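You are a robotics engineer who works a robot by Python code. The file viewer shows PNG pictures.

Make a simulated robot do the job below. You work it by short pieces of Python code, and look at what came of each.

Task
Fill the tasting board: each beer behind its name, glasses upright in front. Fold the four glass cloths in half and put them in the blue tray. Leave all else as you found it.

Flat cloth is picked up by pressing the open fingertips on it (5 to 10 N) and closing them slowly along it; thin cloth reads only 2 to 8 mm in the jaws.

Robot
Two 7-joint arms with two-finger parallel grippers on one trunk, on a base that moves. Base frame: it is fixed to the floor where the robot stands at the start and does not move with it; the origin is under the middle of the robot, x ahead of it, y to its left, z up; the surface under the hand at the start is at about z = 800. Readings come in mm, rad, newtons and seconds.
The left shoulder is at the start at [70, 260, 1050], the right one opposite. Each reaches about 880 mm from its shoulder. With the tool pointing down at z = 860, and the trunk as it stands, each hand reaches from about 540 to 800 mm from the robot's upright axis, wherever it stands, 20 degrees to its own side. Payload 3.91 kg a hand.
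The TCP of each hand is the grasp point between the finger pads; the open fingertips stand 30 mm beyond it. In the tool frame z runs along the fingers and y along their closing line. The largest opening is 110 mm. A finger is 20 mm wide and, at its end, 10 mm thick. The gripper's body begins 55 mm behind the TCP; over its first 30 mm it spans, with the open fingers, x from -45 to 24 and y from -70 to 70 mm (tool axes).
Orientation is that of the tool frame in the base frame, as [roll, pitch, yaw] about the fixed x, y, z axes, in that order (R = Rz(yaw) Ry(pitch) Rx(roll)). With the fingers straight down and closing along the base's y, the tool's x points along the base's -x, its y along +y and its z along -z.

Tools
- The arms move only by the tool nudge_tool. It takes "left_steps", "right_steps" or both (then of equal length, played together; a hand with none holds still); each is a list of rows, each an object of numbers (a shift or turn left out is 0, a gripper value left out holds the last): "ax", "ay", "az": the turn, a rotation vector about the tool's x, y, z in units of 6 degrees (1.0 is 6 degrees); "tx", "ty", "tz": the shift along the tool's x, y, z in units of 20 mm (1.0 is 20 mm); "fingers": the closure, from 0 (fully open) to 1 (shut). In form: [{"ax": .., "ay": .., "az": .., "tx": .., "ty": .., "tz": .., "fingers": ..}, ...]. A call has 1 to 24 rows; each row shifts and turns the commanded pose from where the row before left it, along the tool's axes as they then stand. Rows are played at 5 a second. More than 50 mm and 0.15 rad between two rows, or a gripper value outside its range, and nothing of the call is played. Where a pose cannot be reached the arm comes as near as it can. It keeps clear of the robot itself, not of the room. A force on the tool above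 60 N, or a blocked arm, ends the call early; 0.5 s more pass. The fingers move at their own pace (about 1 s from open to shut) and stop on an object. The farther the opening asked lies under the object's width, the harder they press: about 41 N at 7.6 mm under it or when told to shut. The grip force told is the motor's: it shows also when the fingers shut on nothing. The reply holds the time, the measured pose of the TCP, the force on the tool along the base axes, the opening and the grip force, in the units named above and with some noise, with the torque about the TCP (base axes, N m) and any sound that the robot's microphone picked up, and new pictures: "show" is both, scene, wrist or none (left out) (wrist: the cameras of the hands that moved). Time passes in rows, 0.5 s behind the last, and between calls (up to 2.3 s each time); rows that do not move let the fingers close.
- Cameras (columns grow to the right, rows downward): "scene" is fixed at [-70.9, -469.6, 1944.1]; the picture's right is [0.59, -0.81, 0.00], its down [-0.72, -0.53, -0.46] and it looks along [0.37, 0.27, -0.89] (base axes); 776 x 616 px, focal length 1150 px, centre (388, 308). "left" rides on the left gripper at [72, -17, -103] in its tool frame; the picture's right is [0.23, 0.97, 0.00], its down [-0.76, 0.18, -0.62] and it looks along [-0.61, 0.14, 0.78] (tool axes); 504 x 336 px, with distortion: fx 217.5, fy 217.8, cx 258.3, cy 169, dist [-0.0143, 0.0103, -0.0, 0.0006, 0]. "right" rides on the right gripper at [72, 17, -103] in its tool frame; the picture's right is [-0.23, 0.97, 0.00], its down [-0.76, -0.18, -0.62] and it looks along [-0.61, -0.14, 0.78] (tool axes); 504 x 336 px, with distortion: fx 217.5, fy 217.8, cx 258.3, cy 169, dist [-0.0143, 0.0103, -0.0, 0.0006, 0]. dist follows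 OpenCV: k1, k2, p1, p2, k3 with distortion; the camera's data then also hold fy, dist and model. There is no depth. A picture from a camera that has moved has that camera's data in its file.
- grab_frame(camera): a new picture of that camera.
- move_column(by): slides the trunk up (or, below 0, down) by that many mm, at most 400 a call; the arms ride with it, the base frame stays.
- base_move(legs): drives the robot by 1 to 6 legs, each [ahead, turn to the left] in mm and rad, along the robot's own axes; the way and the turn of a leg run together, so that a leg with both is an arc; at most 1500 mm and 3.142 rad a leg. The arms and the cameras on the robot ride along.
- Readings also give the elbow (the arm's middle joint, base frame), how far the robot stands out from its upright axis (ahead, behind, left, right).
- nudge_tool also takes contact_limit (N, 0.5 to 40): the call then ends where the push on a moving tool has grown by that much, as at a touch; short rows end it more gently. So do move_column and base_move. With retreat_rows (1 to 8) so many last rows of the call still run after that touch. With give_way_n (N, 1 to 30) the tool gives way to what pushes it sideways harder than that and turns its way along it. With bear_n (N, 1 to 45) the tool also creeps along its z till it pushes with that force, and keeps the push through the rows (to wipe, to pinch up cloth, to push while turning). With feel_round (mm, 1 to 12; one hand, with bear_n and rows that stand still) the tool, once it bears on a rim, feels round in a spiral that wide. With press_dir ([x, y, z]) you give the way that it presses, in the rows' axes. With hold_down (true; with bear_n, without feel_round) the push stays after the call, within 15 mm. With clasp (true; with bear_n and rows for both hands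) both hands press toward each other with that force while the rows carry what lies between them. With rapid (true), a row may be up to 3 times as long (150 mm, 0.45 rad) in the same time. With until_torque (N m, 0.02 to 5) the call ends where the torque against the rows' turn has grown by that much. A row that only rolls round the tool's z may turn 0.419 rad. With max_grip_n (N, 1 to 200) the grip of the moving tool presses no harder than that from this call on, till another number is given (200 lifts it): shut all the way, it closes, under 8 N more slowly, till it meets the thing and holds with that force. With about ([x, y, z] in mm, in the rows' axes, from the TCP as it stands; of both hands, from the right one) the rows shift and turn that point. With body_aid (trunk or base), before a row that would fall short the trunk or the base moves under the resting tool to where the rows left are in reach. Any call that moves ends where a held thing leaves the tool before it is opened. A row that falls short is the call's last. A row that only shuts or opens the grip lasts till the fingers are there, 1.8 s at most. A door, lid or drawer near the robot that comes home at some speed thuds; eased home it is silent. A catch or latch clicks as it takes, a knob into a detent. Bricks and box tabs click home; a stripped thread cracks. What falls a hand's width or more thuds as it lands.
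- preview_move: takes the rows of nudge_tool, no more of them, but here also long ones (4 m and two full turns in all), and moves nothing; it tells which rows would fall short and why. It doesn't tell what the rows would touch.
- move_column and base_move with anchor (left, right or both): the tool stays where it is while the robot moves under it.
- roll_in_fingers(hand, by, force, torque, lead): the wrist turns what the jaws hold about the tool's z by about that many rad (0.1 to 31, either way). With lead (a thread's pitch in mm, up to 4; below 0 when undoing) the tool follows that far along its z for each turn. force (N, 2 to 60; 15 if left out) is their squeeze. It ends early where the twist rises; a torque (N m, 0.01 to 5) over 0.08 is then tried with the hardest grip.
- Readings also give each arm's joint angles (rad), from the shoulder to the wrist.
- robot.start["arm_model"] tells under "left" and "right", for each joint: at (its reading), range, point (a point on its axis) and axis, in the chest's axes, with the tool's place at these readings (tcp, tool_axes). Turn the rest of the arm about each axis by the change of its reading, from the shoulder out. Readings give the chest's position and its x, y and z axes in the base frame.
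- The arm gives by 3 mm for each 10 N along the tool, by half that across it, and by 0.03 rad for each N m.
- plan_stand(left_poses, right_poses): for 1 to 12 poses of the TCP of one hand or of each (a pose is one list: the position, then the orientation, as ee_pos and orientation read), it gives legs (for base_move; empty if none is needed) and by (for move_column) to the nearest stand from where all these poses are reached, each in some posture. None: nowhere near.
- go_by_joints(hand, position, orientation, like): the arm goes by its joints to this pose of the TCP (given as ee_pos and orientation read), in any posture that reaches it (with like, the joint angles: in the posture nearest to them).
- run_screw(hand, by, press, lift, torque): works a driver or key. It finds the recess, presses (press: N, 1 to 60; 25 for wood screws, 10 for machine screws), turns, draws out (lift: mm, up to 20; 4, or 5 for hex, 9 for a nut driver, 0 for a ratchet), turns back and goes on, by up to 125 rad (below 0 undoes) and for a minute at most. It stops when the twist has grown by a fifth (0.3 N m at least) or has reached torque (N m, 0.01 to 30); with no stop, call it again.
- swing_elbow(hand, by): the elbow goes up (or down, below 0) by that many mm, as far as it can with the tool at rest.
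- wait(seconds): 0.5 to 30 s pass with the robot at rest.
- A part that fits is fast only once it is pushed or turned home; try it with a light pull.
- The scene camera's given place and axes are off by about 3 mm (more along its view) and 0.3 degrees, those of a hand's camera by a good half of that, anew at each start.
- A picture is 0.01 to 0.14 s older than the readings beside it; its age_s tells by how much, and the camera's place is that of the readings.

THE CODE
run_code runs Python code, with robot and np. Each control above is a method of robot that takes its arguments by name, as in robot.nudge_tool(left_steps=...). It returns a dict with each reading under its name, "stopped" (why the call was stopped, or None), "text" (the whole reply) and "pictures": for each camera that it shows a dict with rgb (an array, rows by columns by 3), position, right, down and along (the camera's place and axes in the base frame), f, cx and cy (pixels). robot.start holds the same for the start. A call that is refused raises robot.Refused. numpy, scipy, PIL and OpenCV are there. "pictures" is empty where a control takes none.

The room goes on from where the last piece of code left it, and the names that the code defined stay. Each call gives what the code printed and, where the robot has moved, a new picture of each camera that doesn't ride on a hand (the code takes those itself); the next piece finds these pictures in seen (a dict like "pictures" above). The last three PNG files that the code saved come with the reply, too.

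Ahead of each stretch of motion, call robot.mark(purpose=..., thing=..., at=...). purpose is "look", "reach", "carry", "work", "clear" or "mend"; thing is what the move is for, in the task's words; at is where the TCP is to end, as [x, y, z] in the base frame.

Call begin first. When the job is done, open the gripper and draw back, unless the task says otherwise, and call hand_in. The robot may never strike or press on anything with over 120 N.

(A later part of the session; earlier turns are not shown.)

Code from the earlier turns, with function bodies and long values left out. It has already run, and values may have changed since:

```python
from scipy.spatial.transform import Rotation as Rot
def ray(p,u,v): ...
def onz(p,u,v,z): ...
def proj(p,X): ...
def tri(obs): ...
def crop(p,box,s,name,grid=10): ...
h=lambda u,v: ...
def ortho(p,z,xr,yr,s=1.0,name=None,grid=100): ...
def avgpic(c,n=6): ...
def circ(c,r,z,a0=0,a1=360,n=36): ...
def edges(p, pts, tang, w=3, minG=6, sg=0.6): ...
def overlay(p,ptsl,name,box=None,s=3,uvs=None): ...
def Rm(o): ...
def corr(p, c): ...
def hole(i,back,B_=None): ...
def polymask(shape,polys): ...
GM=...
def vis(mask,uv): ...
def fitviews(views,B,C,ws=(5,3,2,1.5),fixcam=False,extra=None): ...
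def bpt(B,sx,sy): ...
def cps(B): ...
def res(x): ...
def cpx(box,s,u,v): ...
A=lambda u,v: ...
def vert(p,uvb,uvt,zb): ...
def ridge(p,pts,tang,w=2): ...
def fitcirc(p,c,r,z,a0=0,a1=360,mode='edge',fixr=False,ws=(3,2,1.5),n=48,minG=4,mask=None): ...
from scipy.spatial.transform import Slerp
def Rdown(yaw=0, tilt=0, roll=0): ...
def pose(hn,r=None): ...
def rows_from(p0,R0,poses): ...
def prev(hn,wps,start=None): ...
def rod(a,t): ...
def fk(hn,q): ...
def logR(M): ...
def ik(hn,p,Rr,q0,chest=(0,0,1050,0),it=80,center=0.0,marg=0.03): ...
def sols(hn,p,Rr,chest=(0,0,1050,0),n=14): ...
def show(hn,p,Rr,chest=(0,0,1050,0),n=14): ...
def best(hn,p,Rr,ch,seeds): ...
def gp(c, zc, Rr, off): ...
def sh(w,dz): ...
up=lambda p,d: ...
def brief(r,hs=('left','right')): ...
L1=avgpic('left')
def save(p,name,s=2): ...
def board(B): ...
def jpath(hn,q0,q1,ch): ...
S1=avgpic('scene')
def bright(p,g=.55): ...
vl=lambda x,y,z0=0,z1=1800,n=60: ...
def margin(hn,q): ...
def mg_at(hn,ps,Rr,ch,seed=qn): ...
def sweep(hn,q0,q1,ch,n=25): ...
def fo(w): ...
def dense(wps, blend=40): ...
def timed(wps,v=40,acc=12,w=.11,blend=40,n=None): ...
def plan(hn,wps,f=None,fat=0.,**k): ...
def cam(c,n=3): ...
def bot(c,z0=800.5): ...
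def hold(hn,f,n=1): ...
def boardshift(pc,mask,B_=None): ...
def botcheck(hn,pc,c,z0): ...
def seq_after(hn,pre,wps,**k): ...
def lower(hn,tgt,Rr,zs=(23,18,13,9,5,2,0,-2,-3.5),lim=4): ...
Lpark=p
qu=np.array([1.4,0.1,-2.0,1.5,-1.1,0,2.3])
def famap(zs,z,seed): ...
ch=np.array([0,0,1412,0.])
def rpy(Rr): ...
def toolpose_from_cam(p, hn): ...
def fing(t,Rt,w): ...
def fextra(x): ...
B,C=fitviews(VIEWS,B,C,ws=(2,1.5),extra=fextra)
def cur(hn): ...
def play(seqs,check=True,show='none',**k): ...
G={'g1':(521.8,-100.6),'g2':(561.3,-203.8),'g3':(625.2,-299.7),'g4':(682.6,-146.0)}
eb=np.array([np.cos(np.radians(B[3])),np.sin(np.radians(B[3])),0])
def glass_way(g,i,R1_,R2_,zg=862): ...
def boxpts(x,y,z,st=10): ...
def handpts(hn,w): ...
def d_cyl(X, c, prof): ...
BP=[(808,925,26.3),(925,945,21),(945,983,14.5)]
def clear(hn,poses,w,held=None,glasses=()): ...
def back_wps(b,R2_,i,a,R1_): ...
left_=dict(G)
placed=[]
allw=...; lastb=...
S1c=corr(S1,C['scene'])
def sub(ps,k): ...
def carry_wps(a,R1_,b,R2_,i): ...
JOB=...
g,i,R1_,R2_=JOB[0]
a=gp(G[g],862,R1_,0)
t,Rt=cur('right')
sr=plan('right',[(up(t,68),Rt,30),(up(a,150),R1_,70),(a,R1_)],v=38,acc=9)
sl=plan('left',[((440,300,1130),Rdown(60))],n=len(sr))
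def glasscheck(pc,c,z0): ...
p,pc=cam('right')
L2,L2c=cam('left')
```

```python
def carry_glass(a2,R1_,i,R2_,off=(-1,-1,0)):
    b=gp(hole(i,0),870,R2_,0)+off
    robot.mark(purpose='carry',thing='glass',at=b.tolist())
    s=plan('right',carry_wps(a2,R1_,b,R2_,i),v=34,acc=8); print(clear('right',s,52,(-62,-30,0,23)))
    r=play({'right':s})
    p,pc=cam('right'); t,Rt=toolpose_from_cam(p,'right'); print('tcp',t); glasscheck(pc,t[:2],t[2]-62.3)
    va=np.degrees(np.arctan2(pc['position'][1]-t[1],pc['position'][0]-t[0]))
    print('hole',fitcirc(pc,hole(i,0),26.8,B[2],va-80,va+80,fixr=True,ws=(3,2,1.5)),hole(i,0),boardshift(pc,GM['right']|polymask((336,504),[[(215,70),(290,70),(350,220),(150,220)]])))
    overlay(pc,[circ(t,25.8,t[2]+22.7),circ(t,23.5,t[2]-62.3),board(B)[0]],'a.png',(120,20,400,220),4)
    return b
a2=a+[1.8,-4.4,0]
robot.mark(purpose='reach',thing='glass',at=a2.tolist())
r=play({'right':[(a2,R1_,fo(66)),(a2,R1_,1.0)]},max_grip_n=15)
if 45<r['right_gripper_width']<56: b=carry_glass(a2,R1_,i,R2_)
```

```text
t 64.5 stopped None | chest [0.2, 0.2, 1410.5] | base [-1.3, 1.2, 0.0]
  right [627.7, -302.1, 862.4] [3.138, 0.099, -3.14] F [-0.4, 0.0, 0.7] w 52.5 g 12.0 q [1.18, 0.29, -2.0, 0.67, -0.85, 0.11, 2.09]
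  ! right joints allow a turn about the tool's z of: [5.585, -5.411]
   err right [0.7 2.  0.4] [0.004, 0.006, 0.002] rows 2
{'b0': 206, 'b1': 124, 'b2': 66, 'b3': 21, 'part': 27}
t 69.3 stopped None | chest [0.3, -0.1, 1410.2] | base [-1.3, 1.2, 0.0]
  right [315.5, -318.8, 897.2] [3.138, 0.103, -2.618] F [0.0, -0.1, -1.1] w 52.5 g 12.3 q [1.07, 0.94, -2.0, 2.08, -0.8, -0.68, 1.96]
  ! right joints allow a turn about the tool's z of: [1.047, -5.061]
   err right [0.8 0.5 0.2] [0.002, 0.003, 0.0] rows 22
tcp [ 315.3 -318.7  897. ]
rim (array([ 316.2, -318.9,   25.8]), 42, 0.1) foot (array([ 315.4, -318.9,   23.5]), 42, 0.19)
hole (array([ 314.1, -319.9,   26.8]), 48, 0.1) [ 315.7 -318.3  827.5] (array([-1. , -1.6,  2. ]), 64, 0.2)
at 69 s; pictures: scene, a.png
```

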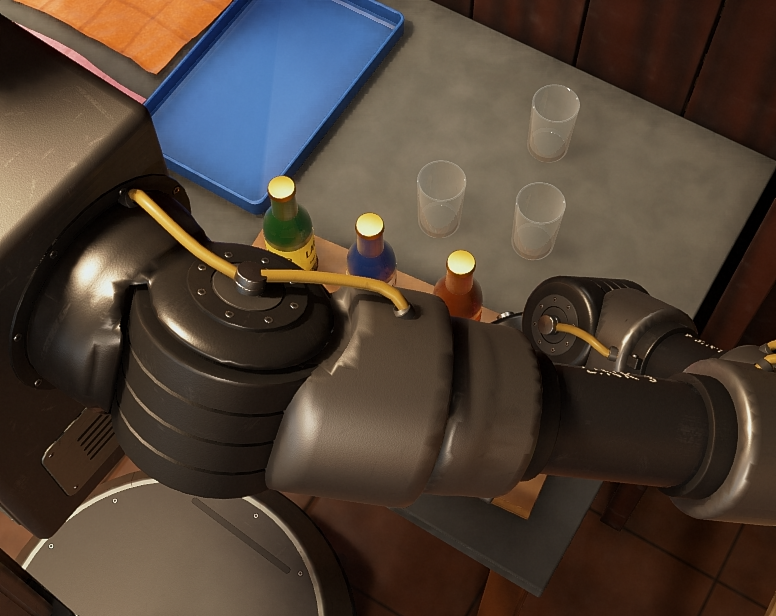

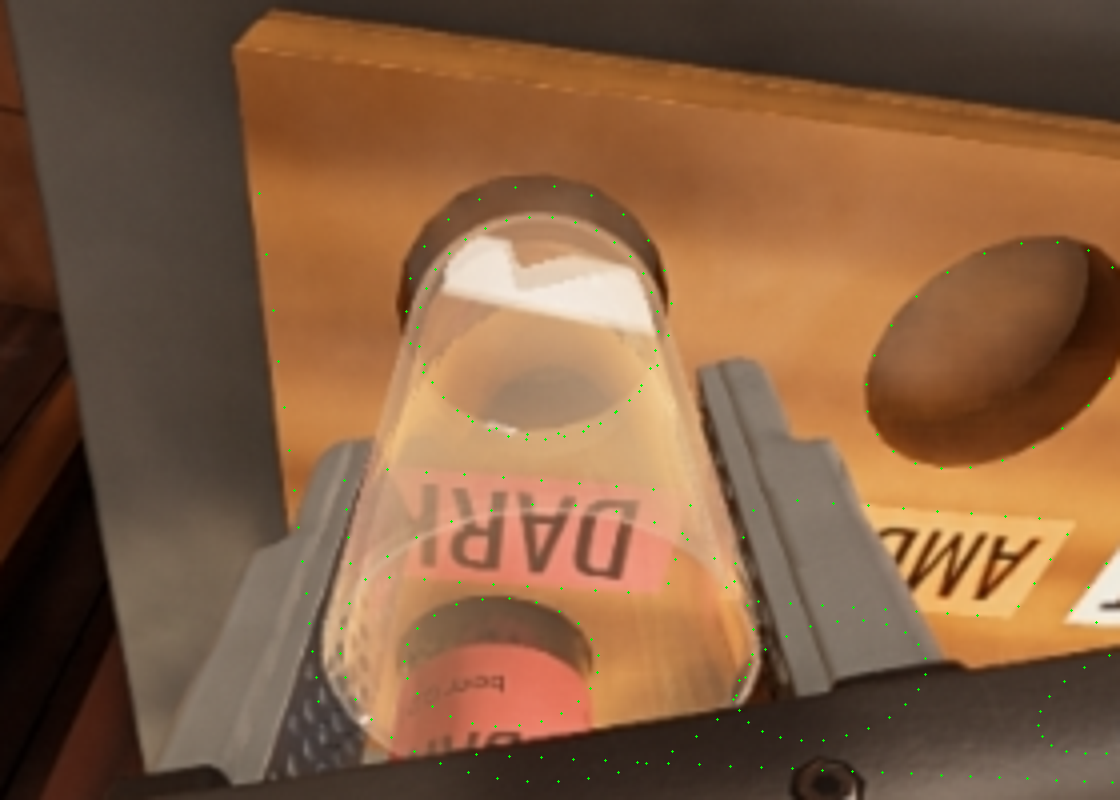

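```python
def set_glass_and_next(b2,R2_,i,nxt,off=(1.0,-3.0,0)):
    robot.mark(purpose='carry',thing='glass',at=b2.tolist())
    dz=lower('right',b2,R2_,zs=(22,17,13,9,5,2,0,-2,-3.5),lim=3)
    if dz>3: print('NOT SEATED'); return None
    t,Rt=cur('right'); robot.mark(purpose='clear',thing='glass',at=t.tolist())
    r=play({'right':hold('right',fo(78))})
    if nxt is None: return None
    g,_,R1_,_=nxt; a=gp(G[g],862,R1_,0)+off
    s=plan('right',back_wps(t,Rt,i,a,R1_),v=38,acc=9); print(clear('right',s,78,None,[(G[k],886) for k in G]))
    robot.mark(purpose='reach',thing='glass',at=a.tolist())
    r=play({'right':s})
    p,pc=cam('right'); glasscheck(pc,G[g]+np.array([2,-2]),800); print('tcp',toolpose_from_cam(p,'right')[0])
    overlay(pc,[circ(G[g],25.8,885),circ(G[g],23.5,800)],'a.png',s=2)
    return a
a=set_glass_and_next(b+[-1.1,-0.8,0],R2_,i,JOB[1])
```

```text
t 71.5 stopped stopped in row 9 (right hand): the force on the tool changed by as much as was asked; the commanded pose now lies on the row's line, as far along as the tool got | chest [0.5, -0.5, 1410.8] | base [-1.3, 1.2, 0.0]
  right [314.2, -319.5, 870.8] [3.138, 0.101, -2.616] F [0.4, -0.2, -0.9] w 52.5 g 12.0 q [1.0, 0.92, -1.99, 2.0, -0.72, -0.68, 1.87]
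  ! right joints allow a turn about the tool's z of: [1.222, -4.887]
  ! stopped in row 9 (right hand): the force on the tool changed by as much as was asked; the commanded pose now lies on the row's line, as far along as the tool got
   err right [0.6 0.6 4.3] [0.001, 0.005, 0.002] rows 9
height over the seat 0.8
t 72.3 stopped None | chest [0.2, 0.0, 1410.9] | base [-1.3, 1.2, 0.0]
  right [314.0, -319.6, 870.6] [3.138, 0.101, -2.618] F [0.1, -0.1, 0.4] w 78.3 g 0.1 q [1.0, 0.92, -1.99, 2.0, -0.72, -0.68, 1.87]
  ! right joints allow a turn about the tool's z of: [1.222, -4.887]
   err right [ 0.4  0.5 -0.2] [0.001, 0.005, 0.0] rows 1
{'b0': 170, 'b1': 100, 'b2': 35, 'b3': 34, 'g0': 28, 'g1': 9, 'g2': 26, 'g3': 72, 'part': 103}
t 76.5 stopped None | chest [0.3, 0.1, 1410.3] | base [-1.3, 1.2, 0.0]
  right [562.1, -204.7, 862.4] [3.136, 0.054, -2.697] F [-0.3, -0.1, 0.2] w 78.3 g 0.1 q [1.19, 0.3, -1.94, 1.06, -0.92, -0.12, 1.92]
  ! right joints allow a turn about the tool's z of: [4.363, -5.236]
   err right [-0.2  2.1  0.4] [0.006, 0.001, 0.009] rows 19
rim (array([ 562.8, -205.5,   25.8]), 41, 0.07) foot (array([ 562.4, -206. ,   23.5]), 48, 0.12)
tcp [ 561.8 -204.7  862.3]
at 76 s; pictures: scene, a.png
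```

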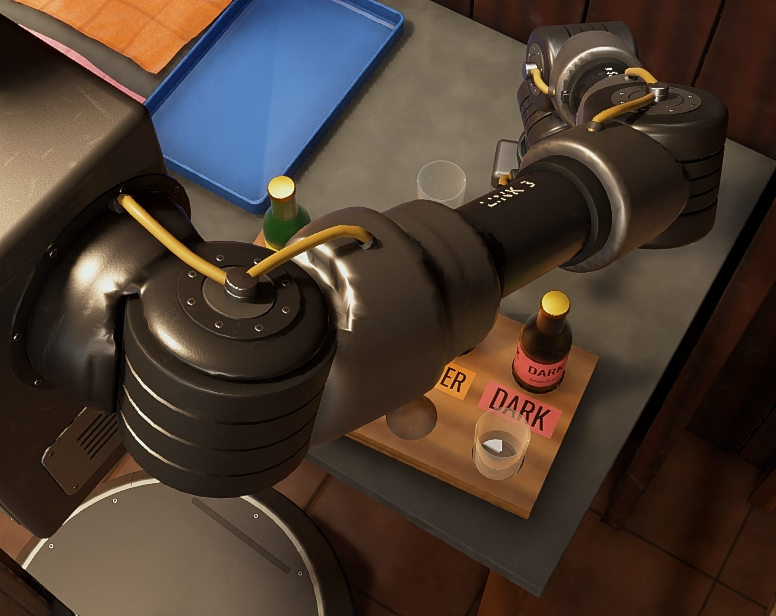

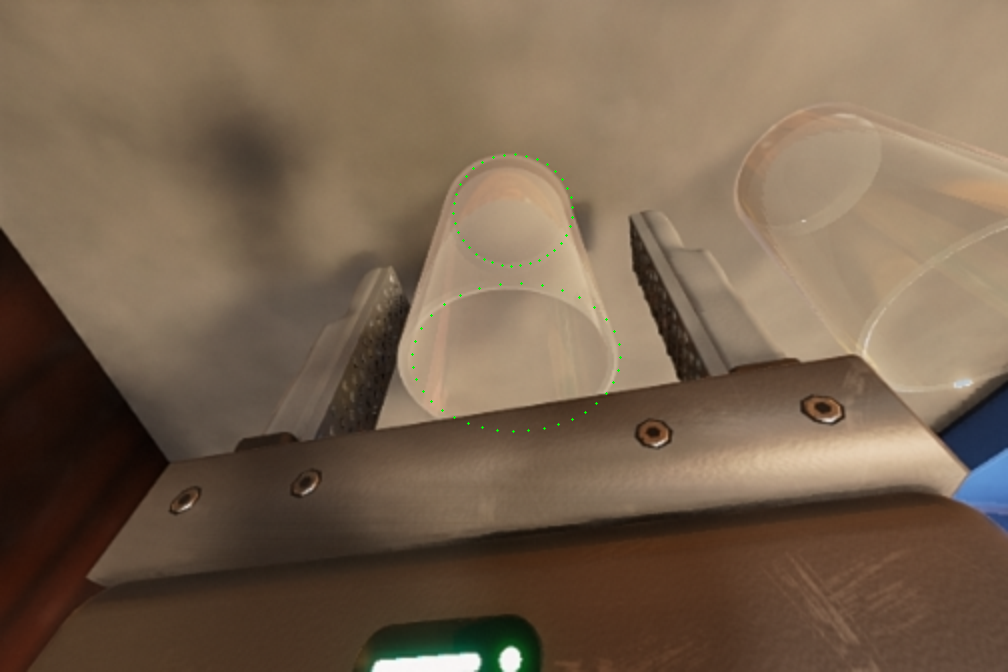

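```python
g,i,R1_,R2_=JOB[1]
a2=a+[0.4,-1.0,0]
robot.mark(purpose='reach',thing='glass',at=a2.tolist())
r=play({'right':[(a2,R1_,1.0)]},max_grip_n=15)
if 45<r['right_gripper_width']<56: b=carry_glass(a2,R1_,i,R2_,off=(-1.8,-1.6,0))
```

```text
t 77.7 stopped None | chest [0.3, 0.0, 1411.0] | base [-1.3, 1.2, 0.0]
  right [562.9, -206.7, 862.7] [3.138, 0.054, -2.702] F [-0.1, 0.0, 0.2] w 63.5 g 0.1 q [1.2, 0.3, -1.97, 1.06, -0.91, -0.1, 1.94]
  ! right joints allow a turn about the tool's z of: [4.363, -5.236]
   err right [0.2 1.1 0.7] [0.004, 0.0, 0.003] rows 1
at 78 s; pictures: scene
```

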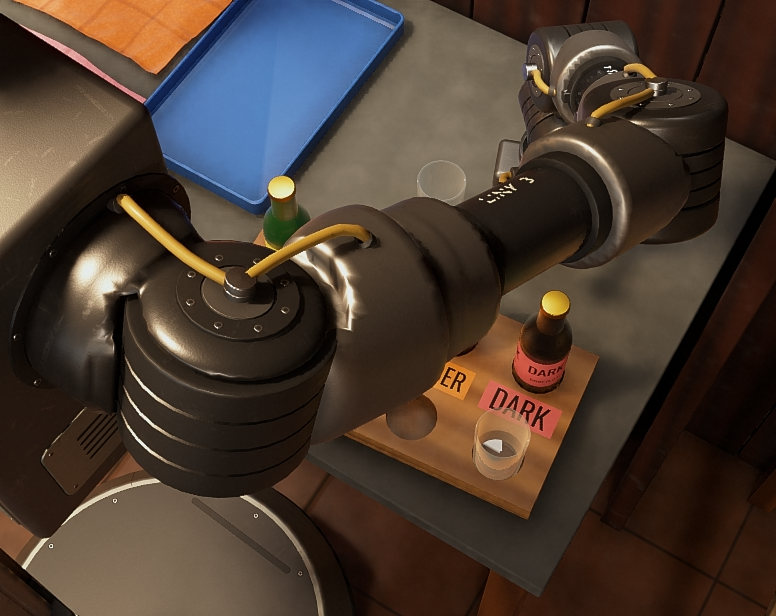

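```python
r=robot.wait(seconds=0.5); brief(r,('right',))
if 45<r['right_gripper_width']<56 and r['right_gripper_width'] and r['right_grip_force']>8: b=carry_glass(a2,R1_,i,R2_,off=(-1.8,-1.6,0))
```

```text
t 78.9 stopped None | chest [0.1, 0.2, 1411.0] | base [-1.3, 1.2, 0.0]
  right [563.3, -206.4, 862.6] [3.14, 0.052, -2.704] F [-0.8, -0.1, 0.8] w 53.4 g 12.9 q [1.2, 0.29, -1.97, 1.06, -0.91, -0.1, 1.94]
{'b0': 132, 'b1': 65, 'b2': 21, 'b3': 45, 'part': 127}
t 83.5 stopped None | chest [0.2, 0.2, 1410.2] | base [-1.3, 1.2, 0.0]
  right [296.8, -223.5, 897.5] [-3.142, 0.051, -2.403] F [0.2, -0.3, -0.7] w 53.4 g 12.4 q [1.16, 0.56, -2.16, 2.11, -0.95, -0.73, 2.24]
  ! right joints allow a turn about the tool's z of: [0.698, -5.236]
   err right [0.4 0.1 0.5] [-0.001, 0.001, 0.006] rows 21
tcp [ 296.5 -223.3  897.2]
rim (array([ 297.4, -223.5,   25.8]), 36, 0.1) foot (array([ 296.7, -222.9,   24.4]), 48, 0.01)
hole (array([ 300.3, -220.9,   26.8]), 46, 0.11) [ 298.2 -222.   827.5] (array([-0.5, -0.4,  0.9]), 42, 0.38)
at 84 s; pictures: scene, a.png
```

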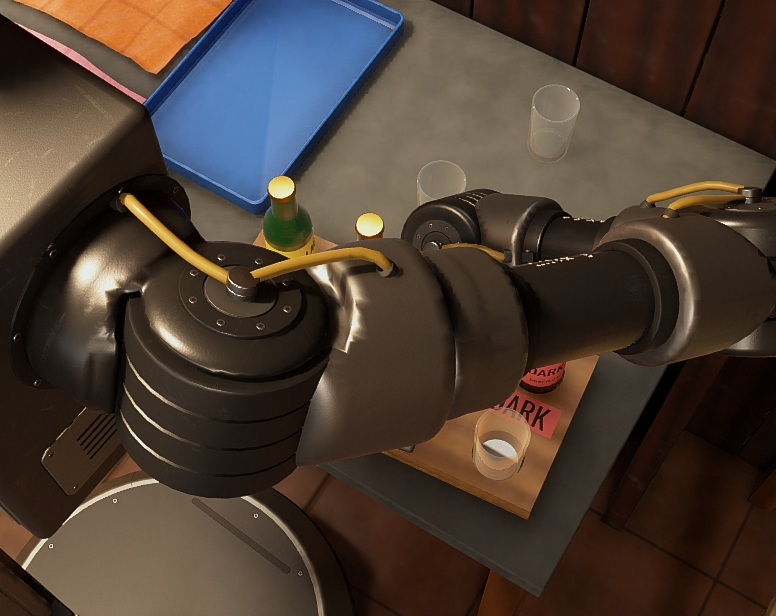

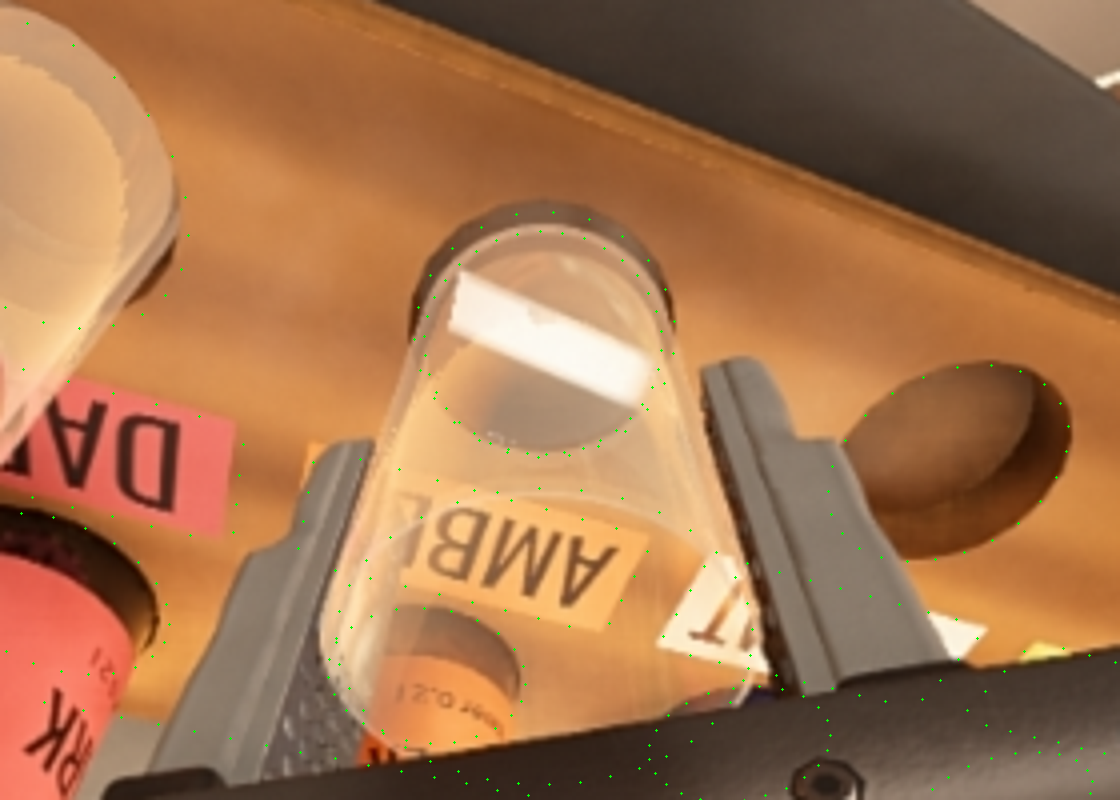

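```python
print(fitcirc(pc:=cam('right')[1],(296.7,-223.3),26.8,B[2],42+180-60,42+180+60,fixr=True,ws=(1.5,1.2)))
a=set_glass_and_next(b+[-0.2,-0.2,0],R2_,i,JOB[2])
```

```text
(array([ 296.6, -223.5,   26.8]), 48, 0.1)
t 85.8 stopped stopped in row 9 (right hand): the force on the tool changed by as much as was asked; the commanded pose now lies on the row's line, as far along as the tool got | chest [0.3, -0.0, 1410.1] | base [-1.3, 1.2, 0.0]
  right [296.3, -223.4, 870.9] [-3.142, 0.051, -2.403] F [-0.7, -0.1, 0.3] w 53.4 g 12.0 q [1.1, 0.57, -2.15, 2.03, -0.88, -0.74, 2.14]
  ! right joints allow a turn about the tool's z of: [0.873, -5.236]
  ! stopped in row 9 (right hand): the force on the tool changed by as much as was asked; the commanded pose now lies on the row's line, as far along as the tool got
   err right [0.1 0.4 4.4] [-0.001, 0.001, 0.006] rows 9
height over the seat 0.9
t 86.6 stopped None | chest [0.1, 0.1, 1410.1] | base [-1.3, 1.2, 0.0]
  right [296.5, -223.4, 870.8] [-3.142, 0.051, -2.403] F [-0.1, -0.3, 0.1] w 77.4 g 0.0 q [1.1, 0.57, -2.15, 2.03, -0.88, -0.73, 2.14]
  ! right joints allow a turn about the tool's z of: [0.873, -5.236]
   err right [ 0.3  0.4 -0.1] [-0.001, 0.001, 0.006] rows 1
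{'b0': 74, 'b1': 26, 'b2': 23, 'b3': 40, 'g0': 10, 'g1': 22, 'g2': 120, 'g3': 65, 'part': 197}
t 90.9 stopped None | chest [0.2, 0.1, 1410.1] | base [-1.3, 1.2, 0.0]
  right [522.9, -101.9, 862.4] [3.14, 0.103, -2.437] F [-0.3, -0.3, 0.4] w 77.4 g 0.0 q [1.23, 0.15, -2.09, 1.22, -0.84, -0.18, 1.97]
  ! right joints allow a turn about the tool's z of: [3.491, -5.236]
   err right [0.1 1.7 0.4] [0.0, 0.002, 0.007] rows 19
rim (array([ 523.1, -101.7,   25.8]), 42, 0.09) foot (array([ 522.7, -102.2,   23.5]), 48, 0.13)
tcp [ 522.7 -101.8  862.3]
at 91 s; pictures: scene, a.png
```

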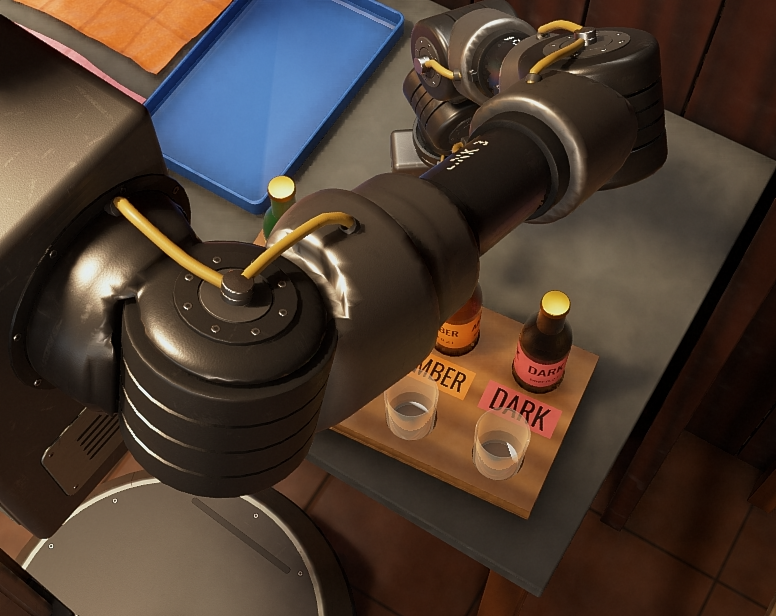

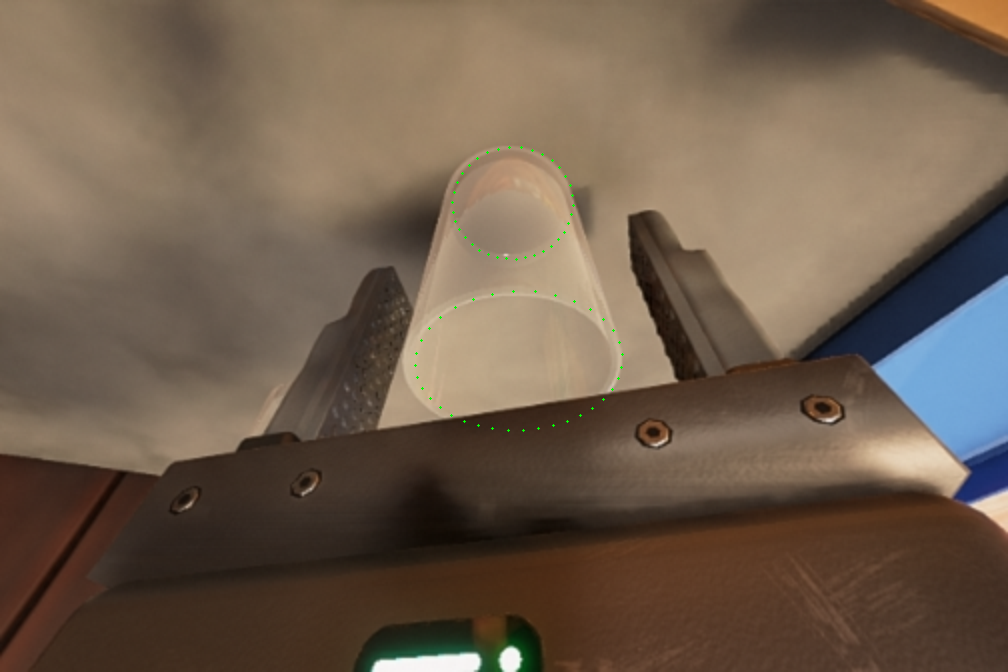

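```python
g,i,R1_,R2_=JOB[2]
robot.mark(purpose='reach',thing='glass',at=a.tolist())
r=play({'right':hold('right',1.0)},max_grip_n=15)
if 45<r['right_gripper_width']<56 and r['right_grip_force']>8:
    b=carry_glass(a,R1_,i,R2_,off=(-1.8,-1.6,0))
    print(fitcirc(cam('right')[1],hole(i,0)+[-1.6,-1.4,0],26.8,B[2],48+180-60,48+180+60,fixr=True,ws=(1.5,1.2)))
```

```text
t 93.3 stopped None | chest [0.1, 0.1, 1410.1] | base [-1.3, 1.2, 0.0]
  right [522.6, -102.5, 862.8] [-3.142, 0.11, -2.437] F [-0.5, -0.5, 0.6] w 53.6 g 12.6 q [1.23, 0.15, -2.08, 1.23, -0.83, -0.18, 1.96]
  ! right joints allow a turn about the tool's z of: [3.491, -5.236]
   err right [-0.2  1.1  0.8] [0.004, -0.004, 0.007] rows 1
{'b0': 65, 'b1': 21, 'b2': 34, 'b3': 107, 'part': 233}
t 97.8 stopped None | chest [0.2, 0.5, 1410.3] | base [-1.3, 1.2, 0.0]
  right [279.3, -127.1, 897.3] [-3.138, 0.105, -2.297] F [-0.3, -0.3, -0.7] w 53.6 g 12.5 q [1.13, 0.27, -2.15, 2.09, -1.06, -0.79, 2.47]
  ! right joints allow a turn about the tool's z of: [0.524, -5.585]
   err right [0.4 0.2 0.3] [-0.002, -0.003, 0.006] rows 20
tcp [ 279.1 -126.9  897.2]
rim (array([ 280.8, -127.3,   25.8]), 36, 0.32) foot (array([ 279.3, -127. ,   23.5]), 44, 0.12)
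hole (array([ 279.5, -127.1,   26.8]), 48, 0.18) [ 280.7 -125.7  827.5] (array([-2.2, -2.2,  1.8]), 72, 0.34)
(array([ 279.5, -127.2,   26.8]), 48, 0.14)
at 98 s; pictures: scene, a.png
```

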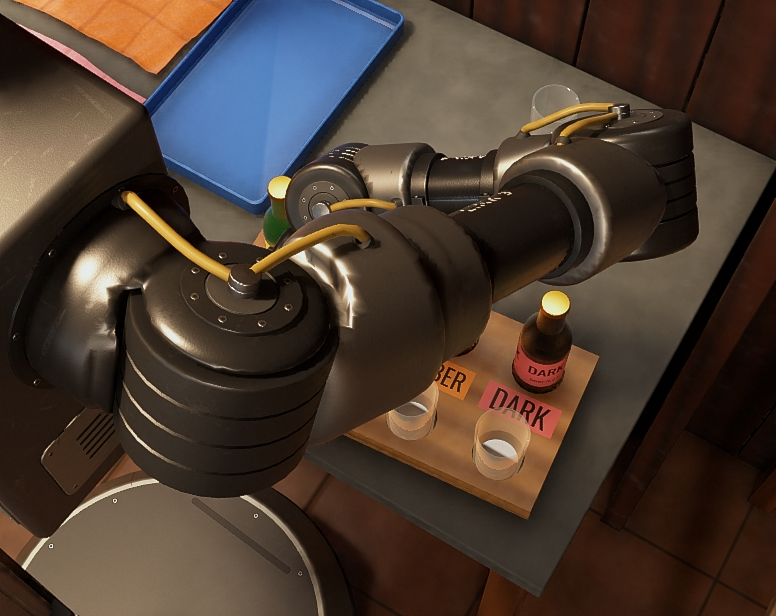

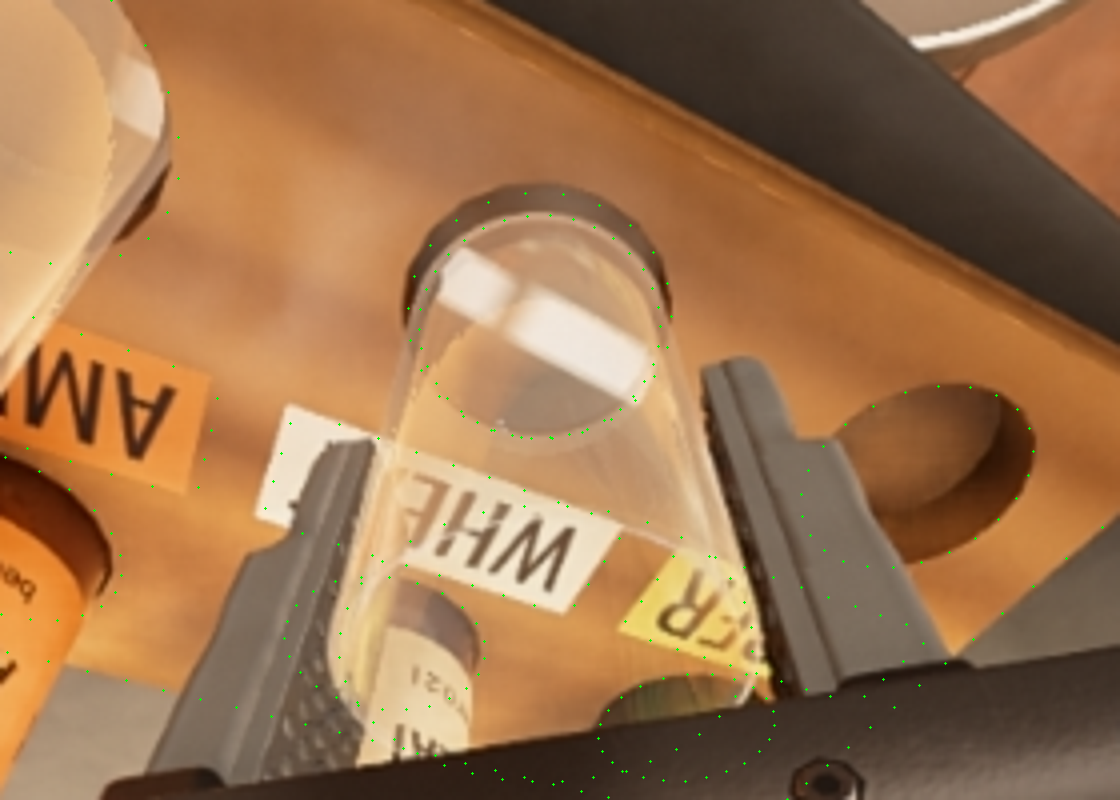

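```python
g4,i4,R14,R24=JOB[3]; a4=gp(G[g4],862,R14,0)+[1,-3,0]; b4=gp(hole(0,0),870,R24,0)
ps1=timed([cur('right')]+back_wps(b,R2_,i,a4,R14),v=38,acc=9)[0]; ps2=timed([(a4,R14)]+carry_wps(a4,R14,b4,R24,0)+[(b4,R24)],v=34,acc=8)[0]
w=sub(ps1,4)+ps2[6:-4]+[ps2[-1]]; tx=prev('right',w)['text']; print(len(w),tx,clear('right',ps2,52,(-62,-30,0,23),[(hole(1,0),894)]),clear('right',[(b4,R24)],78,None,[(hole(1,0),894)]))
if 'every row' in tx: a=set_glass_and_next(b+[0.1,0,0],R2_,i,JOB[3])
```

```text
23 right hand would fall short: row 17, 18, 19, 20, 21 (row 17: joint 7 at its end (1 is at the shoulder); short by 6.0 mm and 0.0 rad; another posture of the arm reaches the last pose; with body_aid the robot looks for a place from which the rows are in reach) {'b0': 21, 'b1': 43, 'b2': 118, 'b3': 161, 'g0': 22, 'part': 167} {'b0': 25, 'b1': 43, 'b2': 118, 'b3': 201, 'g0': 22, 'part': 427}
at 98 s; pictures: scene
```

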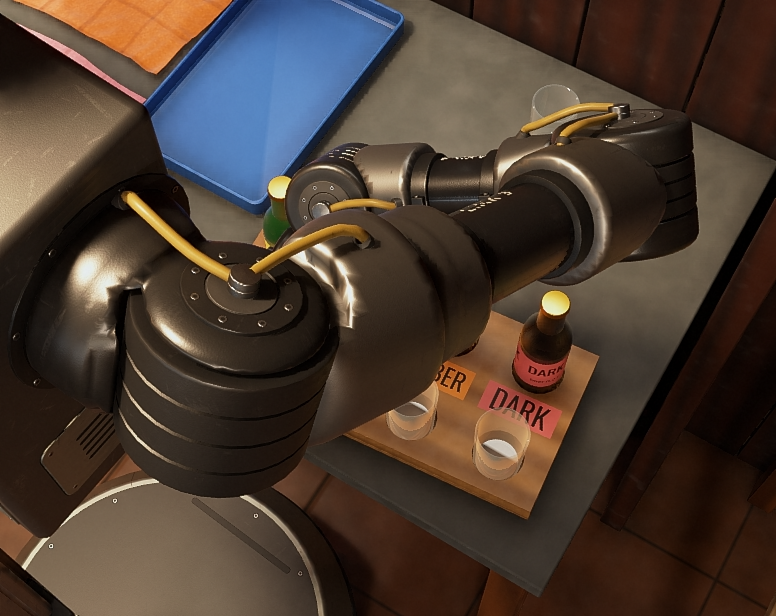

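```python
for y in (62,68,75):
    R24=Rdown(y,15); b4=gp(hole(0,0),870,R24,0)
    ps2=timed([(a4,R14)]+carry_wps(a4,R14,b4,R24,0)+[(b4,R24)],v=34,acc=8)[0]
    w=sub(ps1,4)+ps2[6:-4]+[ps2[-1]]; tx=prev('right',w)['text']; c1=clear('right',ps2,52,(-62,-30,0,23),[(hole(1,0),894)]); c2=clear('right',[(b4,R24)],78,None,[(hole(1,0),894)]); print(y,len(w),tx,c1,c2)
    if 'every row' in tx and min(min(c1.values()),min(c2.values()))>8:
        JOB[3]=('g4',0,R14,R24); a=set_glass_and_next(b+[0.1,0,0],R2_,i,JOB[3]); break
```

```text
62 23 every row is in reach {'b0': 13, 'b1': 43, 'b2': 111, 'b3': 161, 'g0': 24, 'part': 167} {'b0': 13, 'b1': 43, 'b2': 111, 'b3': 198, 'g0': 24, 'part': 418}
t 100.0 stopped stopped in row 9 (right hand): the force on the tool changed by as much as was asked; the commanded pose now lies on the row's line, as far along as the tool got | chest [0.3, 0.2, 1410.3] | base [-1.3, 1.2, 0.0]
  right [279.0, -127.0, 871.1] [-3.14, 0.105, -2.299] F [-0.5, -0.4, 1.0] w 53.6 g 12.0 q [1.08, 0.29, -2.15, 2.0, -0.98, -0.8, 2.34]
  ! right joints allow a turn about the tool's z of: [0.698, -5.411]
  ! stopped in row 9 (right hand): the force on the tool changed by as much as was asked; the commanded pose now lies on the row's line, as far along as the tool got
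   err right [0.  0.3 4.6] [-0.001, -0.001, 0.005] rows 9
height over the seat 1.1
t 100.8 stopped None | chest [0.2, 0.1, 1410.3] | base [-1.3, 1.2, 0.0]
  right [279.3, -127.0, 871.0] [-3.14, 0.105, -2.299] F [-0.1, -0.2, 0.5] w 77.7 g 0.1 q [1.08, 0.29, -2.15, 2.0, -0.98, -0.8, 2.34]
  ! right joints allow a turn about the tool's z of: [0.698, -5.411]
   err right [ 0.3  0.3 -0.1] [-0.001, -0.001, 0.005] rows 1
{'b0': 39, 'b1': 22, 'b2': 40, 'b3': 120, 'g0': 60, 'g1': 32, 'g2': 62, 'g3': 9, 'part': 166}
t 105.7 stopped None | chest [0.3, -0.4, 1409.7] | base [-1.3, 1.2, 0.0]
  right [683.6, -147.4, 863.0] [3.138, 0.262, -2.703] F [-0.3, -0.5, 0.1] w 77.7 g 0.0 q [1.12, -0.12, -2.47, 0.22, -0.53, 0.49, 2.08]
  ! right joints allow a turn about the tool's z of: [0.873, -5.236]
   err right [0.  1.6 1. ] [0.003, 0.001, 0.003] rows 22
rim (array([ 686. , -147.3,   25.8]), 46, 0.12) foot (array([ 685.6, -147.9,   23.5]), 48, 0.1)
tcp [ 683.5 -147.3  862.9]
at 106 s; pictures: scene, a.png
```

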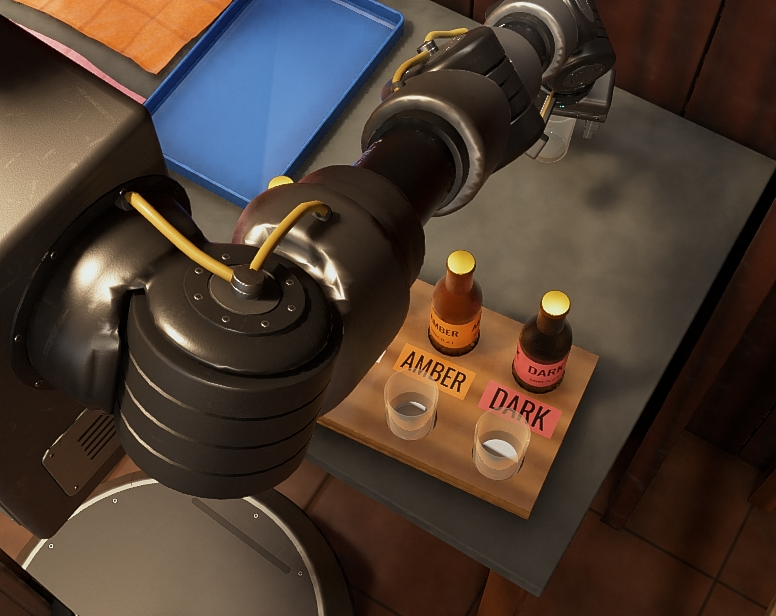

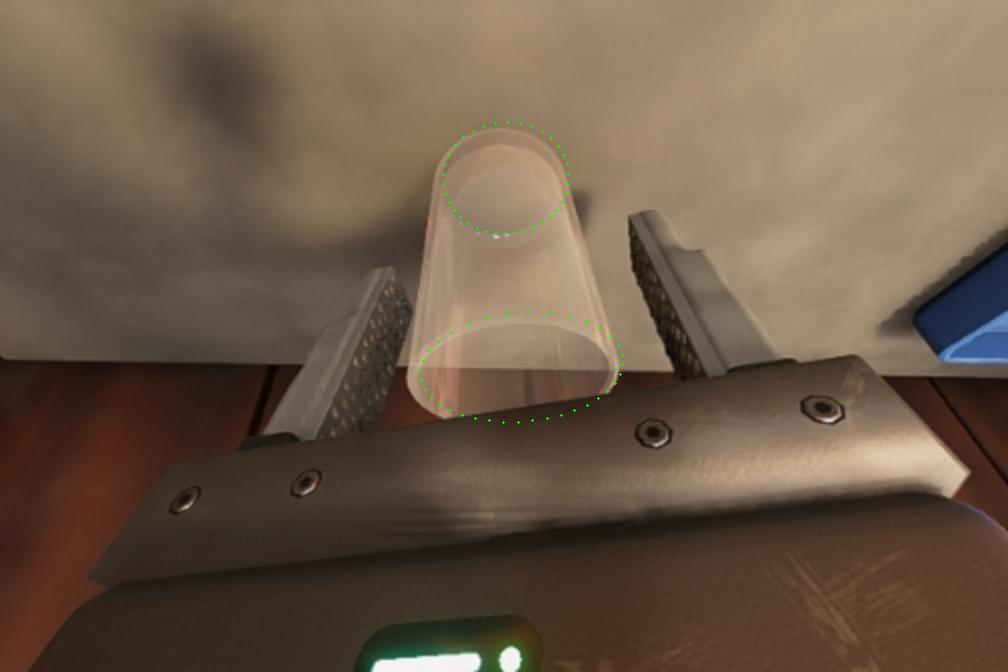

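```python
g,i,R1_,R2_=JOB[3]
a2=a+[1.5,-0.6,0]
robot.mark(purpose='reach',thing='glass',at=a2.tolist())
r=play({'right':[(a2,R1_,fo(66)),(a2,R1_,1.0)]},max_grip_n=15)
if r['right_grip_force']<8: r=robot.wait(seconds=0.5); brief(r,('right',))
if 45<r['right_gripper_width']<56 and r['right_grip_force']>8:
    b=carry_glass(a2,R1_,i,R2_,off=(-1.8,-1.8,0.5))
    print(fitcirc(cam('right')[1],hole(i,0)+[-1.4,-1.4,0],26.8,B[2],62+180-60,62+180+60,fixr=True,ws=(1.5,1.2)))
```

```text
t 108.5 stopped None | chest [0.1, 0.1, 1409.7] | base [-1.3, 1.2, 0.0]
  right [685.3, -147.6, 863.0] [3.136, 0.26, -2.703] F [-0.7, -0.2, 0.7] w 53.4 g 12.4 q [1.11, -0.12, -2.55, 0.22, -0.48, 0.53, 2.16]
  ! right joints allow a turn about the tool's z of: [0.873, -5.061]
   err right [0.2 2.  1. ] [0.004, 0.004, 0.004] rows 2
{'b0': 21, 'b1': 46, 'b2': 114, 'b3': 162, 'part': 166}
Traceback (most recent call last):
  File "code51", line 8, in <module>
    b=carry_glass(a2,R1_,i,R2_,off=(-1.8,-1.8,0.5))
  File "code43", line 6, in carry_glass
    r=play({'right':s})
  File "code35", line 5, in play
    assert n<=24,n
           ^^^^^
AssertionError: 26
at 109 s; pictures: scene
```

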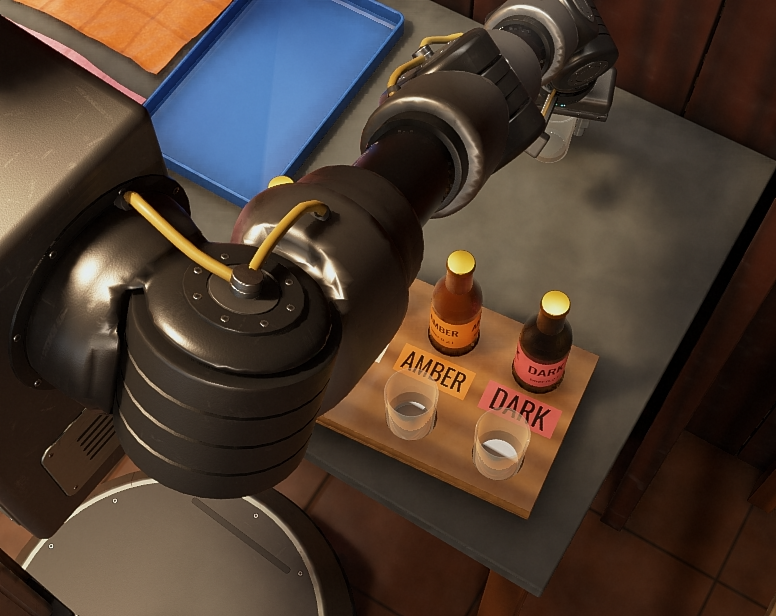

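```python
b=gp(hole(i,0),870,R2_,0)+(-1.8,-1.8,0.5)
robot.mark(purpose='carry',thing='glass',at=b.tolist())
s=plan('right',carry_wps(a2,R1_,b,R2_,i),v=34,acc=8,n=24); print(clear('right',s,52,(-62,-30,0,23)))
r=play({'right':s})
p,pc=cam('right'); t,Rt=toolpose_from_cam(p,'right'); print('tcp',t); glasscheck(pc,t[:2],t[2]-63)
print(fitcirc(pc,hole(i,0)+[-1.4,-1.4,0],26.8,B[2],62+180-60,62+180+60,fixr=True,ws=(2,1.2)))
overlay(pc,[circ(t,25.8,t[2]+22),circ(t,23.5,t[2]-63),board(B)[0]],'a.png',(120,20,400,220),4)
```

```text
{'b0': 21, 'b1': 46, 'b2': 114, 'b3': 162, 'part': 166}
t 113.7 stopped None | chest [0.2, 0.2, 1410.3] | base [-1.3, 1.2, 0.0]
  right [260.9, -30.8, 897.9] [-3.14, 0.262, -2.058] F [-0.3, -0.2, -0.7] w 53.4 g 12.2 q [1.1, 0.07, -2.17, 2.03, -0.94, -0.88, 2.27]
  ! right joints allow a turn about the tool's z of: [0.873, -5.411]
   err right [-0.4  0.5  0.4] [-0.001, -0.001, 0.001] rows 24
tcp [260.5 -30.6 897.6]
rim (array([261. , -30.2,  25.8]), 45, 0.1) foot (array([261.2, -31.2,  23.5]), 47, 0.12)
(array([262.1, -31. ,  26.8]), 48, 0.1)
at 114 s; pictures: scene, a.png
```

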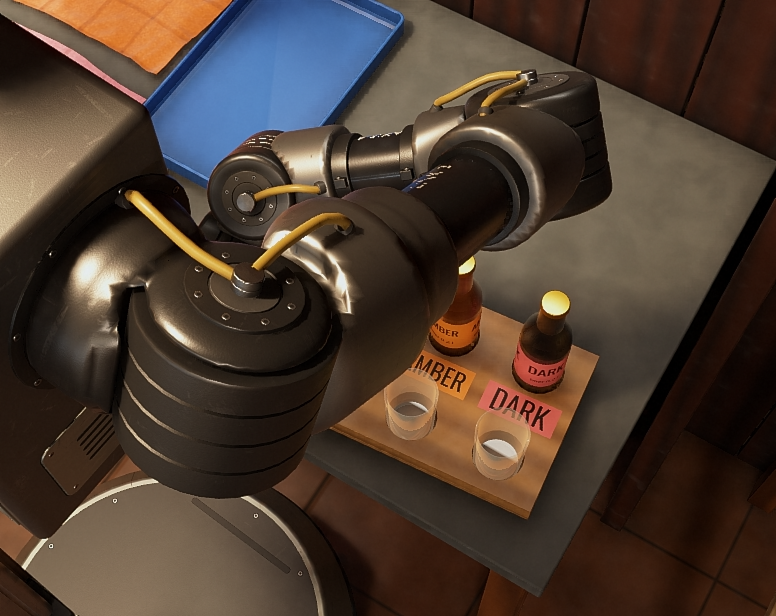

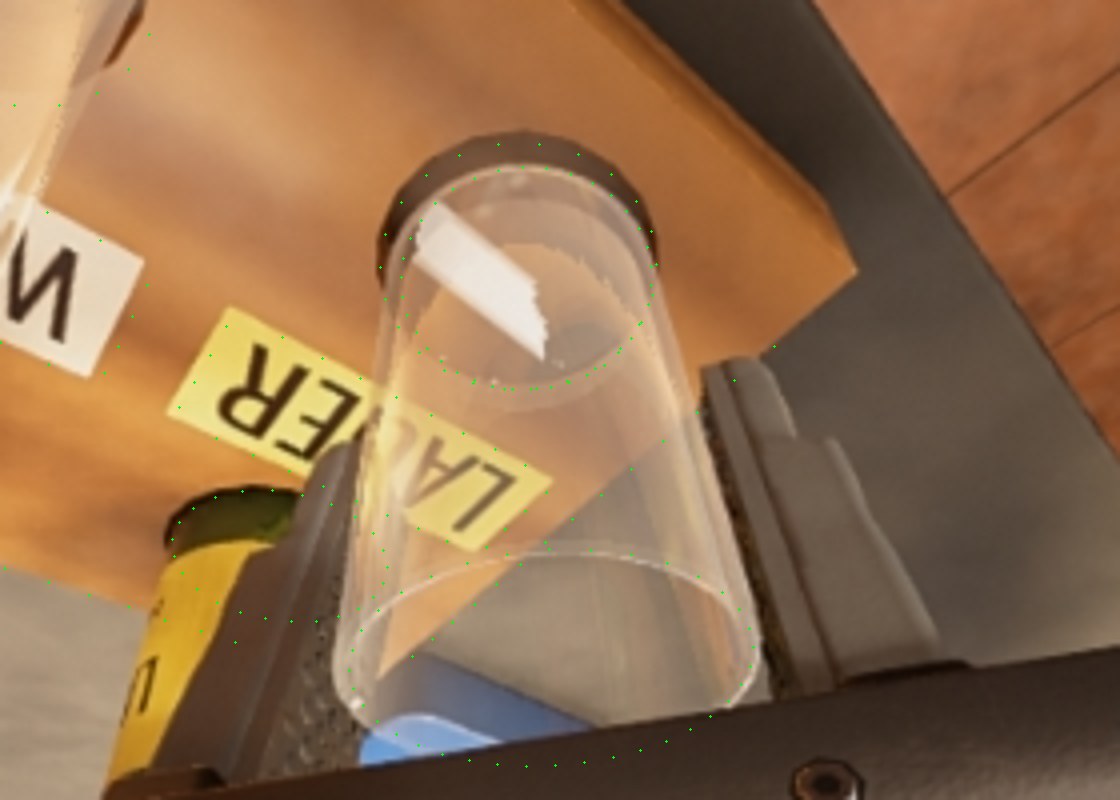

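```python
set_glass_and_next(b+[0.6,0.1,0],R2_,i,None)
L2c=corr(L2,C['left']); L1c=corr(L1,C['left']); Lpc=corr(Lpark,C['left'])
ortho(L2c,802,(100,800),(50,950),1.6,'a.png')
ortho(Lpc,802,(100,800),(50,950),1.6,'b.png')
ortho(L2c,0,(-700,500),(0,1800),.8,'c.png');
```

```text
t 116.0 stopped stopped in row 9 (right hand): the force on the tool changed by as much as was asked; the commanded pose now lies on the row's line, as far along as the tool got | chest [0.2, 0.2, 1410.3] | base [-1.3, 1.2, 0.0]
  right [262.0, -30.5, 871.3] [3.142, 0.262, -2.058] F [-0.4, -0.8, 0.6] w 53.4 g 12.1 q [1.05, 0.1, -2.18, 1.95, -0.83, -0.88, 2.12]
  ! right joints allow a turn about the tool's z of: [1.396, -5.236]
  ! stopped in row 9 (right hand): the force on the tool changed by as much as was asked; the commanded pose now lies on the row's line, as far along as the tool got
   err right [0.1 0.7 4.3] [-0.0, -0.0, 0.001] rows 9
height over the seat 0.8
t 116.5 stopped None | chest [0.3, 0.2, 1410.3] | base [-1.3, 1.2, 0.0]
  right [262.2, -30.3, 871.2] [3.142, 0.262, -2.058] F [-0.4, -0.6, 0.3] w 78.3 g 0.0 q [1.05, 0.1, -2.18, 1.94, -0.83, -0.88, 2.12]
  ! right joints allow a turn about the tool's z of: [1.396, -5.236]
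   err right [ 0.3  0.9 -0.1] [-0.0, -0.0, 0.001] rows 1
at 117 s; pictures: scene, a.png, b.png, c.png
```

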